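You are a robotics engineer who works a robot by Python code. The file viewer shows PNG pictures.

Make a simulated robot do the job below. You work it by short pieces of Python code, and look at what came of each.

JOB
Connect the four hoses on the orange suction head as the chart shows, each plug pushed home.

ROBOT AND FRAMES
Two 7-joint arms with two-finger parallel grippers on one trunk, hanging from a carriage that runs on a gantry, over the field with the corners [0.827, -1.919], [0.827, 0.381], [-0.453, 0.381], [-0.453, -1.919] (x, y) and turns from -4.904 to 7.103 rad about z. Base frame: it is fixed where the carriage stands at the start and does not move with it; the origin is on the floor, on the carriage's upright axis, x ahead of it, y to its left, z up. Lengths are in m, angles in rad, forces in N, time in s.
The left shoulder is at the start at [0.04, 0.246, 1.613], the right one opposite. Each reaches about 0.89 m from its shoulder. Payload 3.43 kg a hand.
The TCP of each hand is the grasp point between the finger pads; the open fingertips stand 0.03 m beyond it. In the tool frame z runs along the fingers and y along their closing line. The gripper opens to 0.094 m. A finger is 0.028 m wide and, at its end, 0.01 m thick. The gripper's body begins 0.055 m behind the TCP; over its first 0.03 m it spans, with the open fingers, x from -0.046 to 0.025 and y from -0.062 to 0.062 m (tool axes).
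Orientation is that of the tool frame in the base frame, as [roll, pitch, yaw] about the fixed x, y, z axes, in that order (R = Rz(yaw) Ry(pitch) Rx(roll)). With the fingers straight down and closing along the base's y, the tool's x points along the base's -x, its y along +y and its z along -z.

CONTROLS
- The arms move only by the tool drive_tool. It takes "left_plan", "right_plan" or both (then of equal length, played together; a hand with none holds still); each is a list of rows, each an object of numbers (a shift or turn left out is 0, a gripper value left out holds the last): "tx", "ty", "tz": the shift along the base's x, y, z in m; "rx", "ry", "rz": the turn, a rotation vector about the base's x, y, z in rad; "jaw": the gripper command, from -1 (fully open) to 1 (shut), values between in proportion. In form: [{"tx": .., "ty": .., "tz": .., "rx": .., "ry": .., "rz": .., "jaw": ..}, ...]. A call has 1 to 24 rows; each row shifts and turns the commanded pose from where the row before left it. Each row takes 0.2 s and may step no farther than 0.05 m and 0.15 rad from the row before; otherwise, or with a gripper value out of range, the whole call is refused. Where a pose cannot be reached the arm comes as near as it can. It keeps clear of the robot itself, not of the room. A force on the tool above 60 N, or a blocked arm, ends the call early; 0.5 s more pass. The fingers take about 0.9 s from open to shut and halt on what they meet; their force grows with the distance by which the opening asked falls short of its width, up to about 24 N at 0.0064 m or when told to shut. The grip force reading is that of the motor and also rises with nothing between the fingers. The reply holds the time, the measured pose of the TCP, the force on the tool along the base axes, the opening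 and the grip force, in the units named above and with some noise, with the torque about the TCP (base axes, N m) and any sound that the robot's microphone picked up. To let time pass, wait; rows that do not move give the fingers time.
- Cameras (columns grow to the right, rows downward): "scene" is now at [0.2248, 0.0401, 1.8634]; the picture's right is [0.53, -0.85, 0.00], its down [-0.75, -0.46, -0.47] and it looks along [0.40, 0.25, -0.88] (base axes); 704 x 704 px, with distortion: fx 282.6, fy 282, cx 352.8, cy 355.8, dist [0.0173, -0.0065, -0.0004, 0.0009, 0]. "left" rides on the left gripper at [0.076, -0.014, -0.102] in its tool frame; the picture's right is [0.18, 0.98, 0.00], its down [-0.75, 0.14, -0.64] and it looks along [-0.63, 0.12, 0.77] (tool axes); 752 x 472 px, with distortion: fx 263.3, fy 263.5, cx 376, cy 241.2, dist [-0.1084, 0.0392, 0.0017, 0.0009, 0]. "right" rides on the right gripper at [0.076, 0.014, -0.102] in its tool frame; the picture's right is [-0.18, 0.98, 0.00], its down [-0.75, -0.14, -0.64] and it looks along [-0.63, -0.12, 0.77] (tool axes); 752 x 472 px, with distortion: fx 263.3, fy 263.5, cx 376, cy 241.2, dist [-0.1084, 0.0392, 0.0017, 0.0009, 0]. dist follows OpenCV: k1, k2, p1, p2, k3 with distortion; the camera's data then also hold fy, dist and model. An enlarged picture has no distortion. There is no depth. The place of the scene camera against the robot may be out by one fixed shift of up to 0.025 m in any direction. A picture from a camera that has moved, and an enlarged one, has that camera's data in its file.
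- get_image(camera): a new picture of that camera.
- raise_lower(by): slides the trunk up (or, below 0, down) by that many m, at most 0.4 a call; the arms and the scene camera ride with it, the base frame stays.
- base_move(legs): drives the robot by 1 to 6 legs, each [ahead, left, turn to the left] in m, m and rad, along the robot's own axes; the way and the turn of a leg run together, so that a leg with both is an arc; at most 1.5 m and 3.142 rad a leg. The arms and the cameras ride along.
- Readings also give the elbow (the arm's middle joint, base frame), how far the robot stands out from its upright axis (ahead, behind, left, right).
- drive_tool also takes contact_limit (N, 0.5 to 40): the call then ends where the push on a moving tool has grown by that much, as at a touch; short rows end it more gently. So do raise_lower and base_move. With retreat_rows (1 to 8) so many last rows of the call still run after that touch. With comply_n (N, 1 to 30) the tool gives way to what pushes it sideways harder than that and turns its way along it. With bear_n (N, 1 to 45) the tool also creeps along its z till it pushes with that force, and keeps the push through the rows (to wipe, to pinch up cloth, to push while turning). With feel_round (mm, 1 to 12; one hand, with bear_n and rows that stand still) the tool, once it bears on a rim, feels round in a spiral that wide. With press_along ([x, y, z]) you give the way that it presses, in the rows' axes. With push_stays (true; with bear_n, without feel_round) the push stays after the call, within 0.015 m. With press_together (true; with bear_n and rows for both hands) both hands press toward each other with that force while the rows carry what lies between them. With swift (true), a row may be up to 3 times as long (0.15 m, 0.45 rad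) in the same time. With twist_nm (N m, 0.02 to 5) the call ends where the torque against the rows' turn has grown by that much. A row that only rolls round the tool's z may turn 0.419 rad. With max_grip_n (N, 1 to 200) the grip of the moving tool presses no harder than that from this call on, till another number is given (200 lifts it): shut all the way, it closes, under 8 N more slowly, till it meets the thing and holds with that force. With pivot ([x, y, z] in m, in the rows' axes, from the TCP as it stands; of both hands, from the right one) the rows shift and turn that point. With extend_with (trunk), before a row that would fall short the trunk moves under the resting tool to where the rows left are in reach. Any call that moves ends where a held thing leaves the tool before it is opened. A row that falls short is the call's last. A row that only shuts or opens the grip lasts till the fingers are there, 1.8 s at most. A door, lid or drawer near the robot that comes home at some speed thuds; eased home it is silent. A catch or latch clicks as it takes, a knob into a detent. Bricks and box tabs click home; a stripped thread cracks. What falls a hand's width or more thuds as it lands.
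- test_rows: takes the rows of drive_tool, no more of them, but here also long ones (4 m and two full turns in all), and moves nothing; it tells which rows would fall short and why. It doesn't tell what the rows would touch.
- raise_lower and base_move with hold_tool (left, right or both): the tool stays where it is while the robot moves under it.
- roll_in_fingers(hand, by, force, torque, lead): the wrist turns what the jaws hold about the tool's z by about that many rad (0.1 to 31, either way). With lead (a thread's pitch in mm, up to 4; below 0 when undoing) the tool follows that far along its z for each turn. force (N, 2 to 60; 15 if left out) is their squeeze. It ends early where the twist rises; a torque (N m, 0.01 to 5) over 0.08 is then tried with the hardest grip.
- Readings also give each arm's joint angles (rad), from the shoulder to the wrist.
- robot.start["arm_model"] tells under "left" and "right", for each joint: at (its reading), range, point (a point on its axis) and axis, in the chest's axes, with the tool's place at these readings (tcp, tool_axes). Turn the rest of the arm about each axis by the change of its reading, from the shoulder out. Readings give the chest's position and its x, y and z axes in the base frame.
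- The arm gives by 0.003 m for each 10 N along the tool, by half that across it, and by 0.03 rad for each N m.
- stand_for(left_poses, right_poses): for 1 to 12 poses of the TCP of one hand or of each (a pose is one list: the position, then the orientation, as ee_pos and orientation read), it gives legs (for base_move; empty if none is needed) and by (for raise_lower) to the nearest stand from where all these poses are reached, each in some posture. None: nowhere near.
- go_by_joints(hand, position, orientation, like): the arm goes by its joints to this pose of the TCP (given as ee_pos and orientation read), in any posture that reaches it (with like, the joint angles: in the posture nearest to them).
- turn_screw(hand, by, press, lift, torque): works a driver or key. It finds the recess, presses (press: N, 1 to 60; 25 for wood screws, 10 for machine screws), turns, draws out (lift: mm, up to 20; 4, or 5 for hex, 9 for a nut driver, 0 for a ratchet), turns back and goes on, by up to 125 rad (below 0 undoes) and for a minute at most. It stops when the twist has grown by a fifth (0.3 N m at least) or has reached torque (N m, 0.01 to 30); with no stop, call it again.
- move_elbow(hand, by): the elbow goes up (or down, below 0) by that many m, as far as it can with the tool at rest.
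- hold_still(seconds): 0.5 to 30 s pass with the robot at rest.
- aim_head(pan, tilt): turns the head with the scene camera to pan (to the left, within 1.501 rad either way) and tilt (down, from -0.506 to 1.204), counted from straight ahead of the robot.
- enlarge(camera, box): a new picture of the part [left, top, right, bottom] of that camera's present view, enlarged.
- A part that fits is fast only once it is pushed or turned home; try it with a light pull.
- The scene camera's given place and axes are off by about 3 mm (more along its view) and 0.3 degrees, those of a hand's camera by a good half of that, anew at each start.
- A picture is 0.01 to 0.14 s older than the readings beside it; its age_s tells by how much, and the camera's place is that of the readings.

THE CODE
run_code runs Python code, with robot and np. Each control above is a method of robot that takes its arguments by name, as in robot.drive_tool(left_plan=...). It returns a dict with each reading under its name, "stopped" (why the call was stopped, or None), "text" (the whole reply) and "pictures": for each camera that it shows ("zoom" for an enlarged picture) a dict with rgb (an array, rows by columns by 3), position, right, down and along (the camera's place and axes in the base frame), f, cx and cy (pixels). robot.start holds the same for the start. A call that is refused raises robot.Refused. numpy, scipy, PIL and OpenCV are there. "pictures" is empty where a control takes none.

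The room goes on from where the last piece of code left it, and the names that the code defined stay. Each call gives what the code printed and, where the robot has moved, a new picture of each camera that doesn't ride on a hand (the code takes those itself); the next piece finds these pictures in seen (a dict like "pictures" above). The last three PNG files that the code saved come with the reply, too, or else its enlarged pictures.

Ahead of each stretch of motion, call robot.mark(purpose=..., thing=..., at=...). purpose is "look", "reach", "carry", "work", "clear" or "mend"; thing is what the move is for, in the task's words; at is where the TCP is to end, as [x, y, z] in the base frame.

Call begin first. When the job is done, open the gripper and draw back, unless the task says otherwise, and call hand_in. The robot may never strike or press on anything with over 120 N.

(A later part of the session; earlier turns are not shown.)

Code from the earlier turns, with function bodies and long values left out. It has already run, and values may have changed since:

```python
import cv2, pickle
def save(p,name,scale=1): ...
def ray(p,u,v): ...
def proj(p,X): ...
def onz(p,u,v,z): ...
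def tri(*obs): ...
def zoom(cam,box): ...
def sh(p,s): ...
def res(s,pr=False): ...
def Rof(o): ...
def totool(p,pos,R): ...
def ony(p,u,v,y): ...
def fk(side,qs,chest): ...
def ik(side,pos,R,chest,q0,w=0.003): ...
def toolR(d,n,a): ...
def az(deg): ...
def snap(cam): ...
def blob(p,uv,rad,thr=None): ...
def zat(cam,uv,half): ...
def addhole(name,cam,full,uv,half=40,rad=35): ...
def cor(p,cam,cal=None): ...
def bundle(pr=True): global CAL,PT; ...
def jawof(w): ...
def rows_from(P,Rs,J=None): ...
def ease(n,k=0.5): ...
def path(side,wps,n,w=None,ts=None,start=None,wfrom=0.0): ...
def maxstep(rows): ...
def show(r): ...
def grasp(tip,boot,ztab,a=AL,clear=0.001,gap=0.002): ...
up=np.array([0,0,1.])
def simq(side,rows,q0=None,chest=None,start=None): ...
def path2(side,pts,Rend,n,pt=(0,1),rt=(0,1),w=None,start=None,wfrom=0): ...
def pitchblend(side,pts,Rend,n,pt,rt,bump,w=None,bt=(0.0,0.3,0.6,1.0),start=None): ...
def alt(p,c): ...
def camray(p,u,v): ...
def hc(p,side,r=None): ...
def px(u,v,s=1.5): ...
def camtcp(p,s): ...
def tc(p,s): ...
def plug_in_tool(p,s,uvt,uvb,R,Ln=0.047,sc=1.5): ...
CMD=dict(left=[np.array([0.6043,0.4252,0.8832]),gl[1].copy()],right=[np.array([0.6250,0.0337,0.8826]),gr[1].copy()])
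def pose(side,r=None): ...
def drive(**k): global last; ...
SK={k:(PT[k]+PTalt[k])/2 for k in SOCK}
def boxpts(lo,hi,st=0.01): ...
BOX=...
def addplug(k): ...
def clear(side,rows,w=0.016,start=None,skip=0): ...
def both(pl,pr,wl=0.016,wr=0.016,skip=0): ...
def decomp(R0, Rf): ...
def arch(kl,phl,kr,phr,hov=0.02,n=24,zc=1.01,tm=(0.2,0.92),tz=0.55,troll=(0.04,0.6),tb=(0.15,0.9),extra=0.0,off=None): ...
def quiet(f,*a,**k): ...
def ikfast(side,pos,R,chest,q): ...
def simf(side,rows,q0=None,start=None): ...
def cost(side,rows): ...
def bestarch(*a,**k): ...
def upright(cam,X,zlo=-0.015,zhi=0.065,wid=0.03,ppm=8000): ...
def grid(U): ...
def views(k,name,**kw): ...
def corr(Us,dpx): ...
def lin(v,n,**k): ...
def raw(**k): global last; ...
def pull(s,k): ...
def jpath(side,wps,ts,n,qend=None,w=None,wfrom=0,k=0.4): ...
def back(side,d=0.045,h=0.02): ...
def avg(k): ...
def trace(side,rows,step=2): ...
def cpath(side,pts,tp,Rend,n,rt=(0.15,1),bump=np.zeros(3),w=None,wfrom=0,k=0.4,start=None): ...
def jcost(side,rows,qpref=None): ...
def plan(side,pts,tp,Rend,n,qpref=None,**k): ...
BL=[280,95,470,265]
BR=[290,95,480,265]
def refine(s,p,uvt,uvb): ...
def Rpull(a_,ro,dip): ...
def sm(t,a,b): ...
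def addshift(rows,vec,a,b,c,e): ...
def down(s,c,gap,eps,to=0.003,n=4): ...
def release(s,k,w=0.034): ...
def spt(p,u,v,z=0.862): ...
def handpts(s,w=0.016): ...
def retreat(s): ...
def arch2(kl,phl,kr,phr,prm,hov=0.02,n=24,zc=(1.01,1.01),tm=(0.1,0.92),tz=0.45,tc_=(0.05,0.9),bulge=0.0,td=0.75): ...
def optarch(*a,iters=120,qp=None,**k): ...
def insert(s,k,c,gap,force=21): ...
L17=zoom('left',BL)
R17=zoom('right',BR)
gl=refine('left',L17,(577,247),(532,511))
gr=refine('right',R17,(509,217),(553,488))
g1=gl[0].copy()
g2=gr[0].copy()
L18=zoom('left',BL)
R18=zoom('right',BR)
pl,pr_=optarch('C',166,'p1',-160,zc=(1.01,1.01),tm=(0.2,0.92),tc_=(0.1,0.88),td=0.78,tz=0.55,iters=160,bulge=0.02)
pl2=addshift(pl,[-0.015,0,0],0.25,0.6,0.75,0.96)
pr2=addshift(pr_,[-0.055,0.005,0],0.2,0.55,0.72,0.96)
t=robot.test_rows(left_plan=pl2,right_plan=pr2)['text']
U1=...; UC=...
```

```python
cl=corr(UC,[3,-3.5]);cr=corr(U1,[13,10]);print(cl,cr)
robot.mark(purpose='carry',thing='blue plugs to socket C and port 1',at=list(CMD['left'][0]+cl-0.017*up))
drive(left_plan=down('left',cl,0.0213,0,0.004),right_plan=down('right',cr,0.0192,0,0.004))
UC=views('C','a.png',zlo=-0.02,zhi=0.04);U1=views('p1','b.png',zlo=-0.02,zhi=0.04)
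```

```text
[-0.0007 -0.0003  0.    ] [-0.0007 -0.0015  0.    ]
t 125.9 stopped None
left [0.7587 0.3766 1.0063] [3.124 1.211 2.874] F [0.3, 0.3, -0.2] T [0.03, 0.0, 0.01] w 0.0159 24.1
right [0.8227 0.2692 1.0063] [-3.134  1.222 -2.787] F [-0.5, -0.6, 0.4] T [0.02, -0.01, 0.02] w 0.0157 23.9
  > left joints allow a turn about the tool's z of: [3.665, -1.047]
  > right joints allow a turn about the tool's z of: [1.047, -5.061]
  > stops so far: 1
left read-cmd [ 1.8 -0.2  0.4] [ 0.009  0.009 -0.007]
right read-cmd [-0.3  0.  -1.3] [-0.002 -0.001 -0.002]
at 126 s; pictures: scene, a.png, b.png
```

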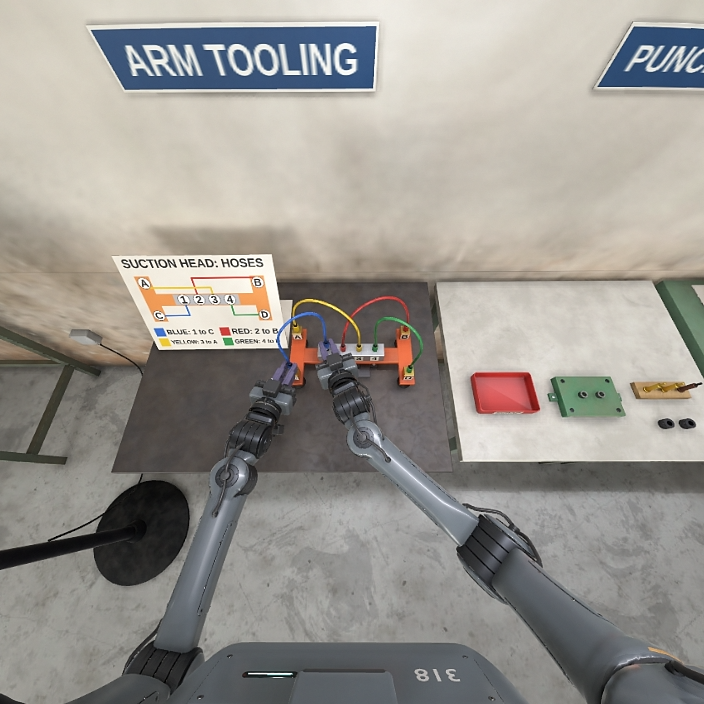

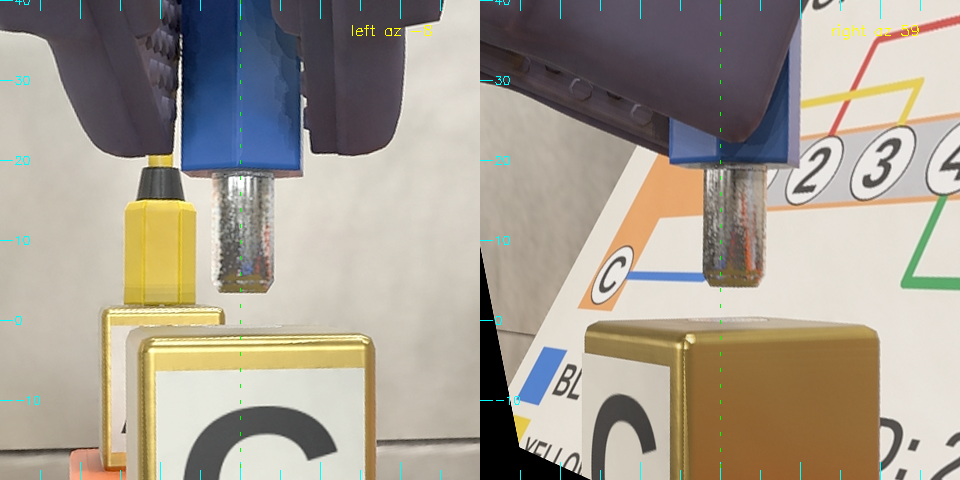

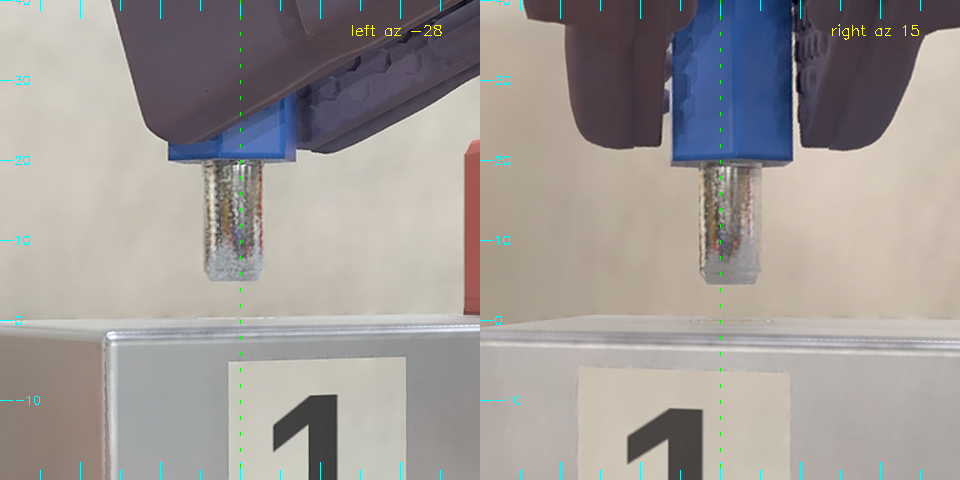

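```python
cl=corr(UC,[-1.5,-7]);cr=corr(U1,[2,-1.5]);print(cl,cr)
ok=insert('left','C',cl,0.004)
if ok: pull('left','C')
UC=views('C','a.png',zlo=-0.02,zhi=0.04)
```

```text
[-0.0008  0.0003  0.    ] [-0.0006  0.      0.    ]
t 128.2 stopped stopped in row 8 (left hand): the force on the tool changed by as much as was asked; the commanded pose now lies on the row's line, as far along as the tool got
left [0.7569 0.3761 0.9912] [3.123 1.222 2.875] F [0.2, 0.4, -1.6] T [-0.01, 0.02, 0.0] w 0.0159 23.9
right [0.8228 0.2693 1.0065] [-3.136  1.221 -2.785] F [-0.1, 0.6, -0.4] T [0.0, -0.01, -0.03] w 0.0157 23.9
  > left joints allow a turn about the tool's z of: [3.665, -1.047]
  > stops so far: 1
  > stopped in row 8 (left hand): the force on the tool changed by as much as was asked; the commanded pose now lies on the row's line, as far along as the tool got
IN BY 0.0107
t 129.5 stopped None
left [0.7561 0.3777 0.9863] [3.125 1.238 2.873] F [-8.0, -0.2, 21.6] T [-0.16, -0.34, -0.05] w 0.0159 24.4
right [0.823  0.2711 1.0055] [-3.137  1.221 -2.786] F [0.3, -0.6, -0.9] T [0.03, 0.0, 0.01] w 0.0157 24.1
  > left joints allow a turn about the tool's z of: [3.665, -1.047]
  > heard: snap
  > stops so far: 1
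IN BY 0.0156
t 130.6 stopped None
left [0.7583 0.3769 0.9869] [3.118 1.207 2.867] F [3.4, 0.4, -8.7] T [-0.01, 0.01, 0.03] w 0.0159 24.2
right [0.8239 0.2694 1.0064] [-3.133  1.222 -2.785] F [0.1, -0.1, -0.5] T [0.0, 0.04, -0.04] w 0.0157 24.1
  > left joints allow a turn about the tool's z of: [3.665, -1.047]
  > stops so far: 1
PULL [3.4, 0.4, -8.7] rose 0.0006
at 131 s; pictures: scene, a.png
```

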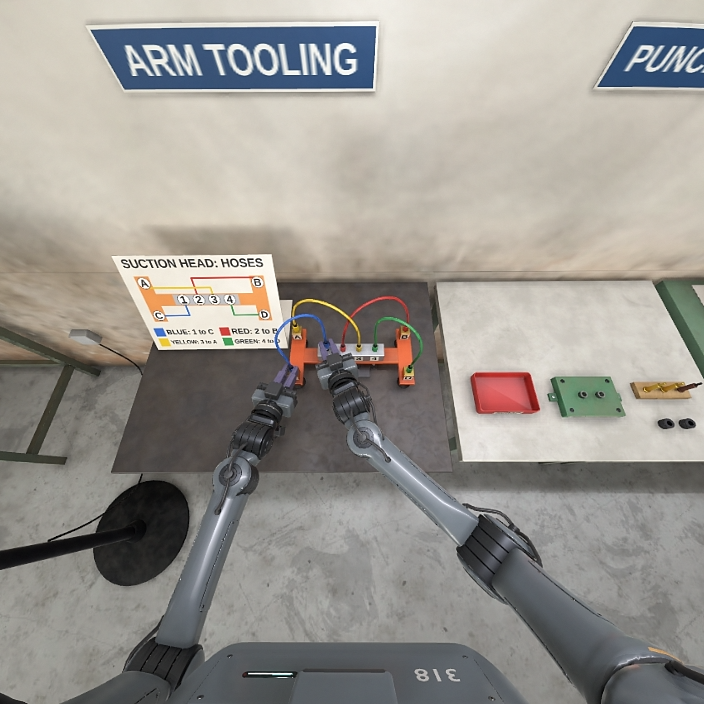

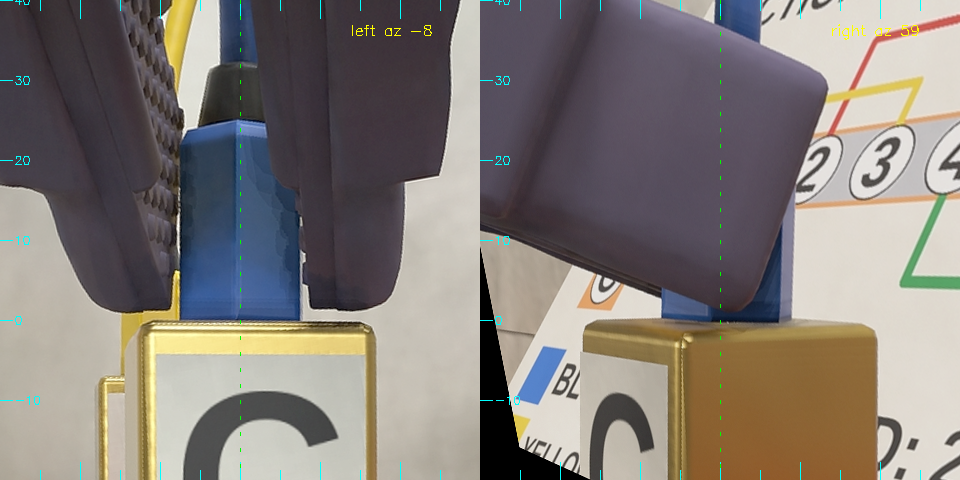

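```python
release('left','C')
ok=insert('right','p1',cr,0.0045)
if ok: pull('right','p1')
U1=views('p1','a.png',zlo=-0.02,zhi=0.04)
```

```text
t 131.5 stopped None
left [0.7565 0.3771 0.9876] [3.112 1.216 2.863] F [-0.4, -0.2, 0.0] T [-0.01, 0.04, 0.0] w 0.0337 0.1
right [0.8235 0.2697 1.006 ] [-3.134  1.22  -2.786] F [0.3, -0.3, 0.2] T [0.01, -0.01, 0.01] w 0.0157 23.7
  > left joints allow a turn about the tool's z of: [3.665, -1.047]
  > stops so far: 1
t 133.8 stopped stopped in row 8 (right hand): the force on the tool changed by as much as was asked; the commanded pose now lies on the row's line, as far along as the tool got
left [0.7567 0.3773 0.9875] [3.11  1.216 2.863] F [-0.8, 0.4, -0.1] T [0.01, 0.02, 0.0] w 0.0337 0.1
right [0.8228 0.2693 0.9921] [-3.134  1.222 -2.786] F [0.1, 0.5, -0.2] T [-0.02, -0.02, -0.02] w 0.0157 24.3
  > right joints allow a turn about the tool's z of: [0.873, -5.061]
  > stops so far: 1
  > stopped in row 8 (right hand): the force on the tool changed by as much as was asked; the commanded pose now lies on the row's line, as far along as the tool got
IN BY 0.011
t 135.3 stopped None
left [0.7573 0.3772 0.9867] [3.112 1.216 2.863] F [0.1, 0.1, 0.1] T [-0.01, 0.0, 0.03] w 0.0337 0.1
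right [0.8228 0.2694 0.9855] [ 3.138  1.245 -2.796] F [-7.1, -4.7, 21.4] T [0.06, -0.31, -0.06] w 0.0157 24.3
  > right joints allow a turn about the tool's z of: [0.873, -5.061]
  > heard: snap
  > stops so far: 1
IN BY 0.0176
t 136.4 stopped None
left [0.7573 0.377  0.9865] [3.112 1.216 2.86 ] F [0.7, 0.4, 0.5] T [-0.02, -0.02, -0.03] w 0.0337 0.1
right [0.8224 0.2711 0.988 ] [-3.134  1.219 -2.788] F [4.5, 1.8, -5.5] T [0.05, -0.04, -0.02] w 0.0157 24.2
  > right joints allow a turn about the tool's z of: [0.873, -5.061]
  > stops so far: 1
PULL [4.5, 1.8, -5.5] rose 0.0025
at 136 s; pictures: scene, a.png
```

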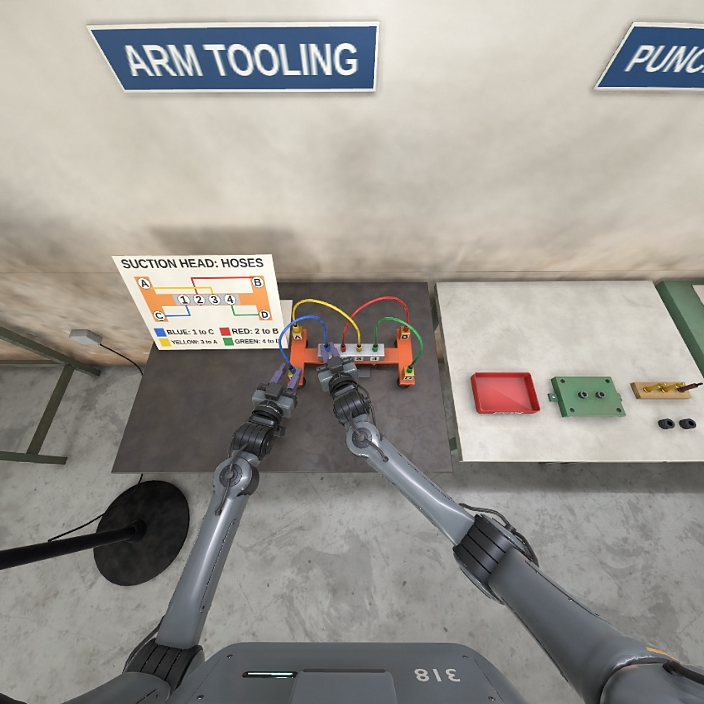

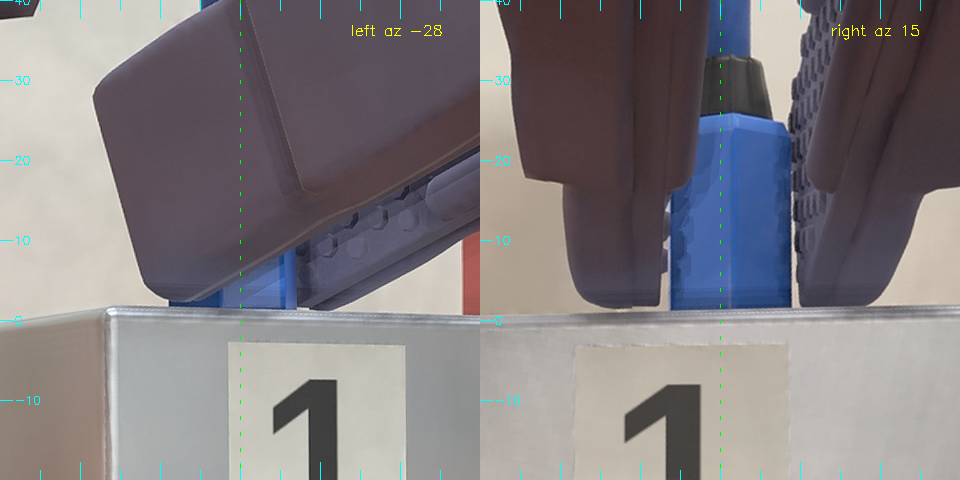

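```python
release('right','p1',w=0.026)
pl=cpath('left',[back('left',0.03,0.012)[0],back('left',0.06,0.024)[0],back('left',0.15,0.04)[0]],[0.2,0.4,1],pose('left')[1],10,w=0.094,wfrom=0.4)
pr_=cpath('right',[back('right',0.03,0.012)[0],back('right',0.06,0.024)[0],back('right',0.19,0.04)[0]+[0,-0.02,0]],[0.16,0.32,1],pose('right')[1],10,w=0.094,wfrom=0.4)
both(pl,pr_,0.034,0.026,skip=2)
assert robot.test_rows(left_plan=pl,right_plan=pr_)['text'].startswith('every')
robot.mark(purpose='clear',thing='suction head',at=list(back('right',0.19,0.04)[0]))
drive(left_plan=pl,right_plan=pr_)
tiles=[]
for k,c in [('C','left'),('A','left'),('p1','right'),('p2','right'),('p3','right'),('p4','right'),('B','right'),('D','right')]:
    try:
        U=upright(c,SK[k],zlo=-0.025,zhi=0.04,wid=0.02,ppm=6000);im=U['im'][:390,:240].copy();cv2.putText(im,k,(4,20),0,0.7,(255,0,255),2);tiles.append(im)
    except Exception as e: print(k,e);tiles.append(np.zeros((390,240,3),np.uint8))
save(np.vstack([np.hstack(tiles[:4]),np.hstack(tiles[4:])]),'a.png');save(snap('right'),'b.png',1.5);save(zoom('scene',[265,265,440,440]),'c.png',1.4)
```

```text
t 137.4 stopped None
left [0.757  0.3767 0.9861] [3.112 1.215 2.862] F [0.9, 0.1, 0.0] T [0.01, -0.01, 0.0] w 0.0337 0.1
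right [0.8228 0.2698 0.987 ] [-3.134  1.219 -2.788] F [0.8, -0.1, 0.5] T [0.0, 0.0, -0.01] w 0.0254 0.1
  > right joints allow a turn about the tool's z of: [0.873, -5.061]
  > stops so far: 1
left [((0.0238, 3), ('finger', 'plugC'))]
right [((0.0225, 3), ('finger', 'plugp2')), ((0.0288, 3), ('finger', 'manif'))]
hand-hand [0.044 0.054 0.065 0.076 0.088 0.1   0.113 0.126 0.138 0.148]
(np.float64(0.024001256201154935), np.float64(0.0))
every row is in reach
t 139.9 stopped None
left [0.6106 0.4131 1.0262] [3.113 1.217 2.86 ] F [0.8, -0.3, 0.5] T [0.01, -0.01, -0.01] w 0.094 0.2
right [0.6435 0.1852 1.0269] [-3.129  1.222 -2.775] F [-0.4, 0.7, -0.2] T [0.05, 0.02, 0.0] w 0.0941 0.1
  > left joints allow a turn about the tool's z of: [3.316, -2.094]
  > right joints allow a turn about the tool's z of: [3.316, -3.316]
  > stops so far: 1
left read-cmd [ 0.  -0.3 -0.2] [ 0.011  0.002 -0.01 ]
right read-cmd [-0.3  1.  -0.7] [-0.004 -0.002  0.006]
at 140 s; pictures: scene, a.png, b.png, c.png
```

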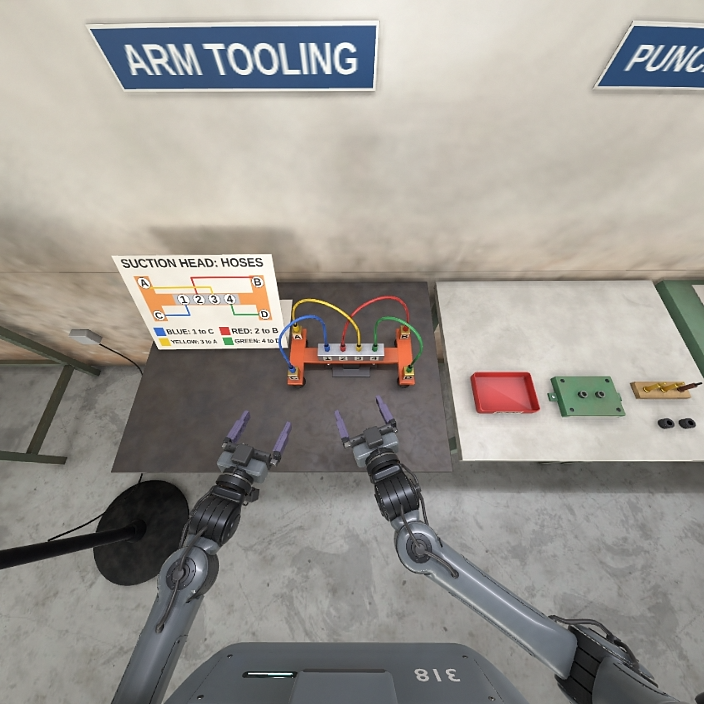

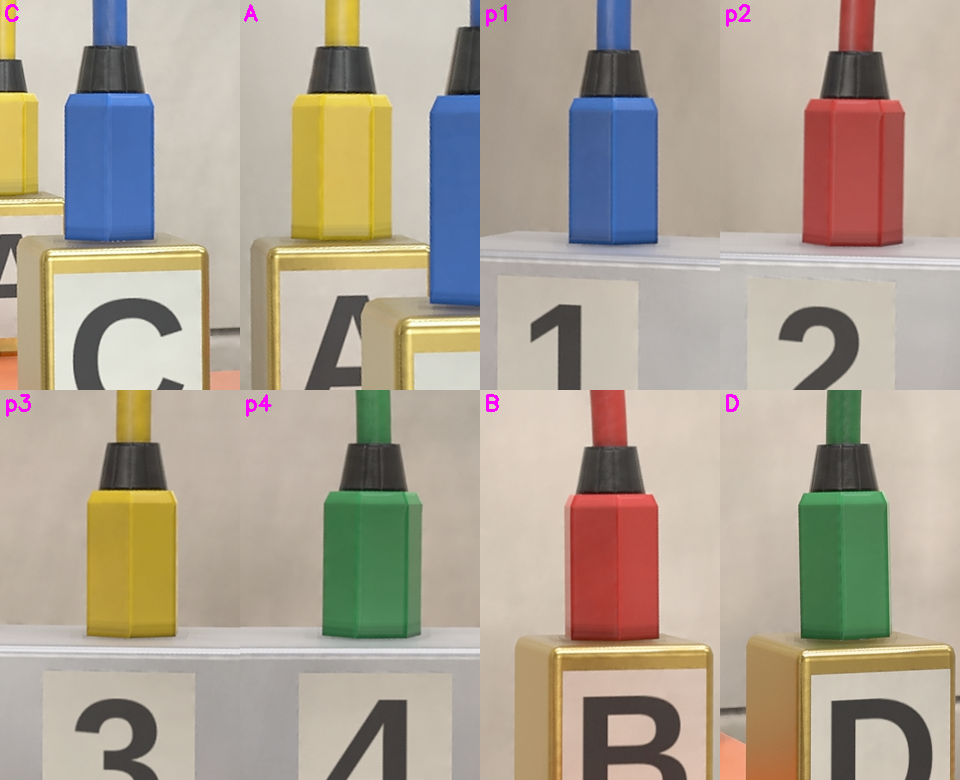

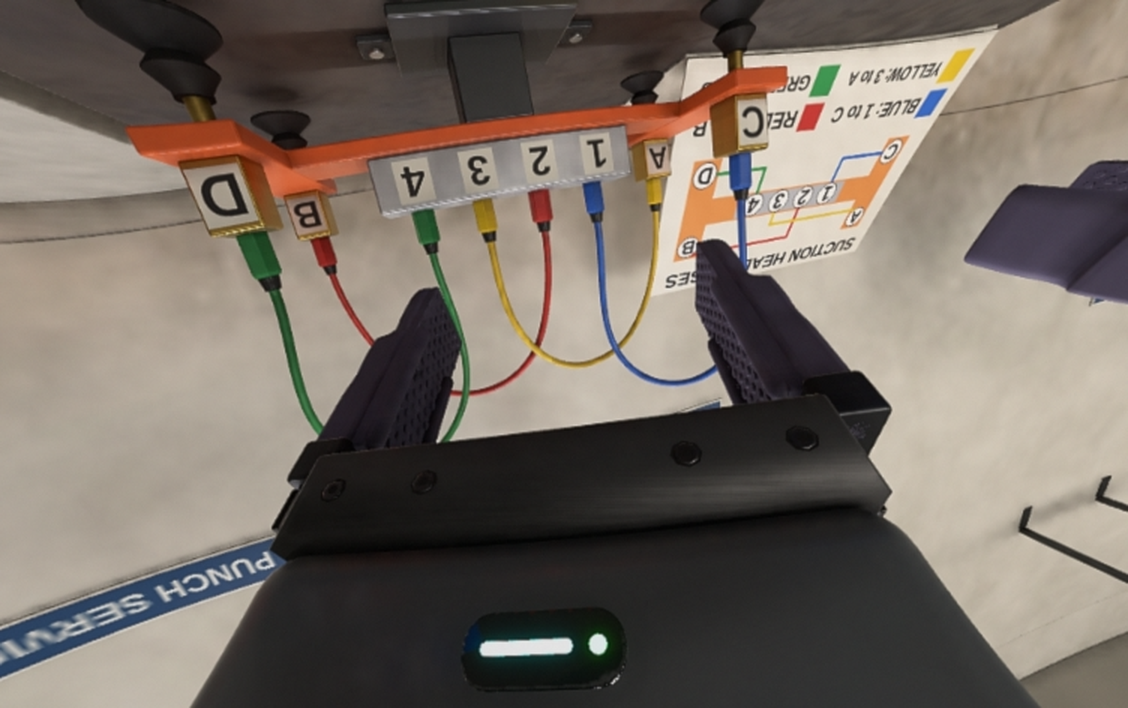

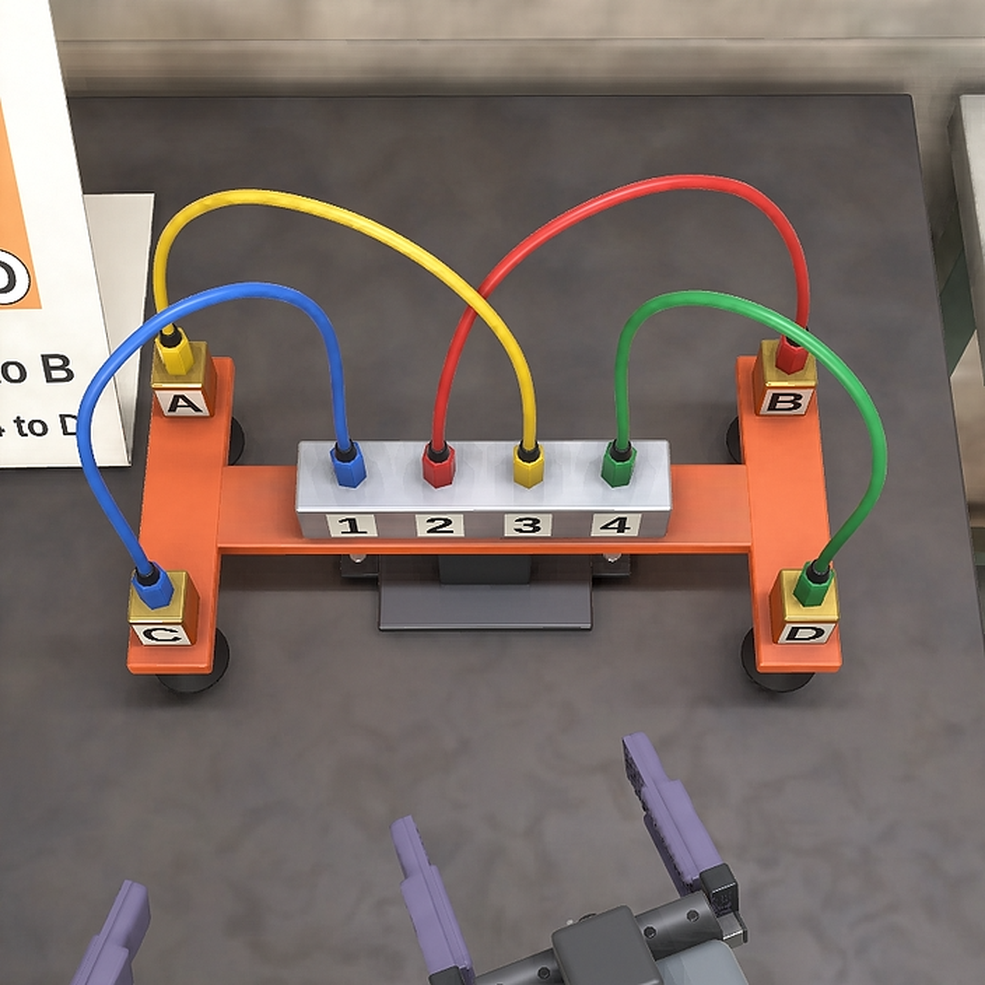

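Request:
hand_in()

```text
Handed in.
```

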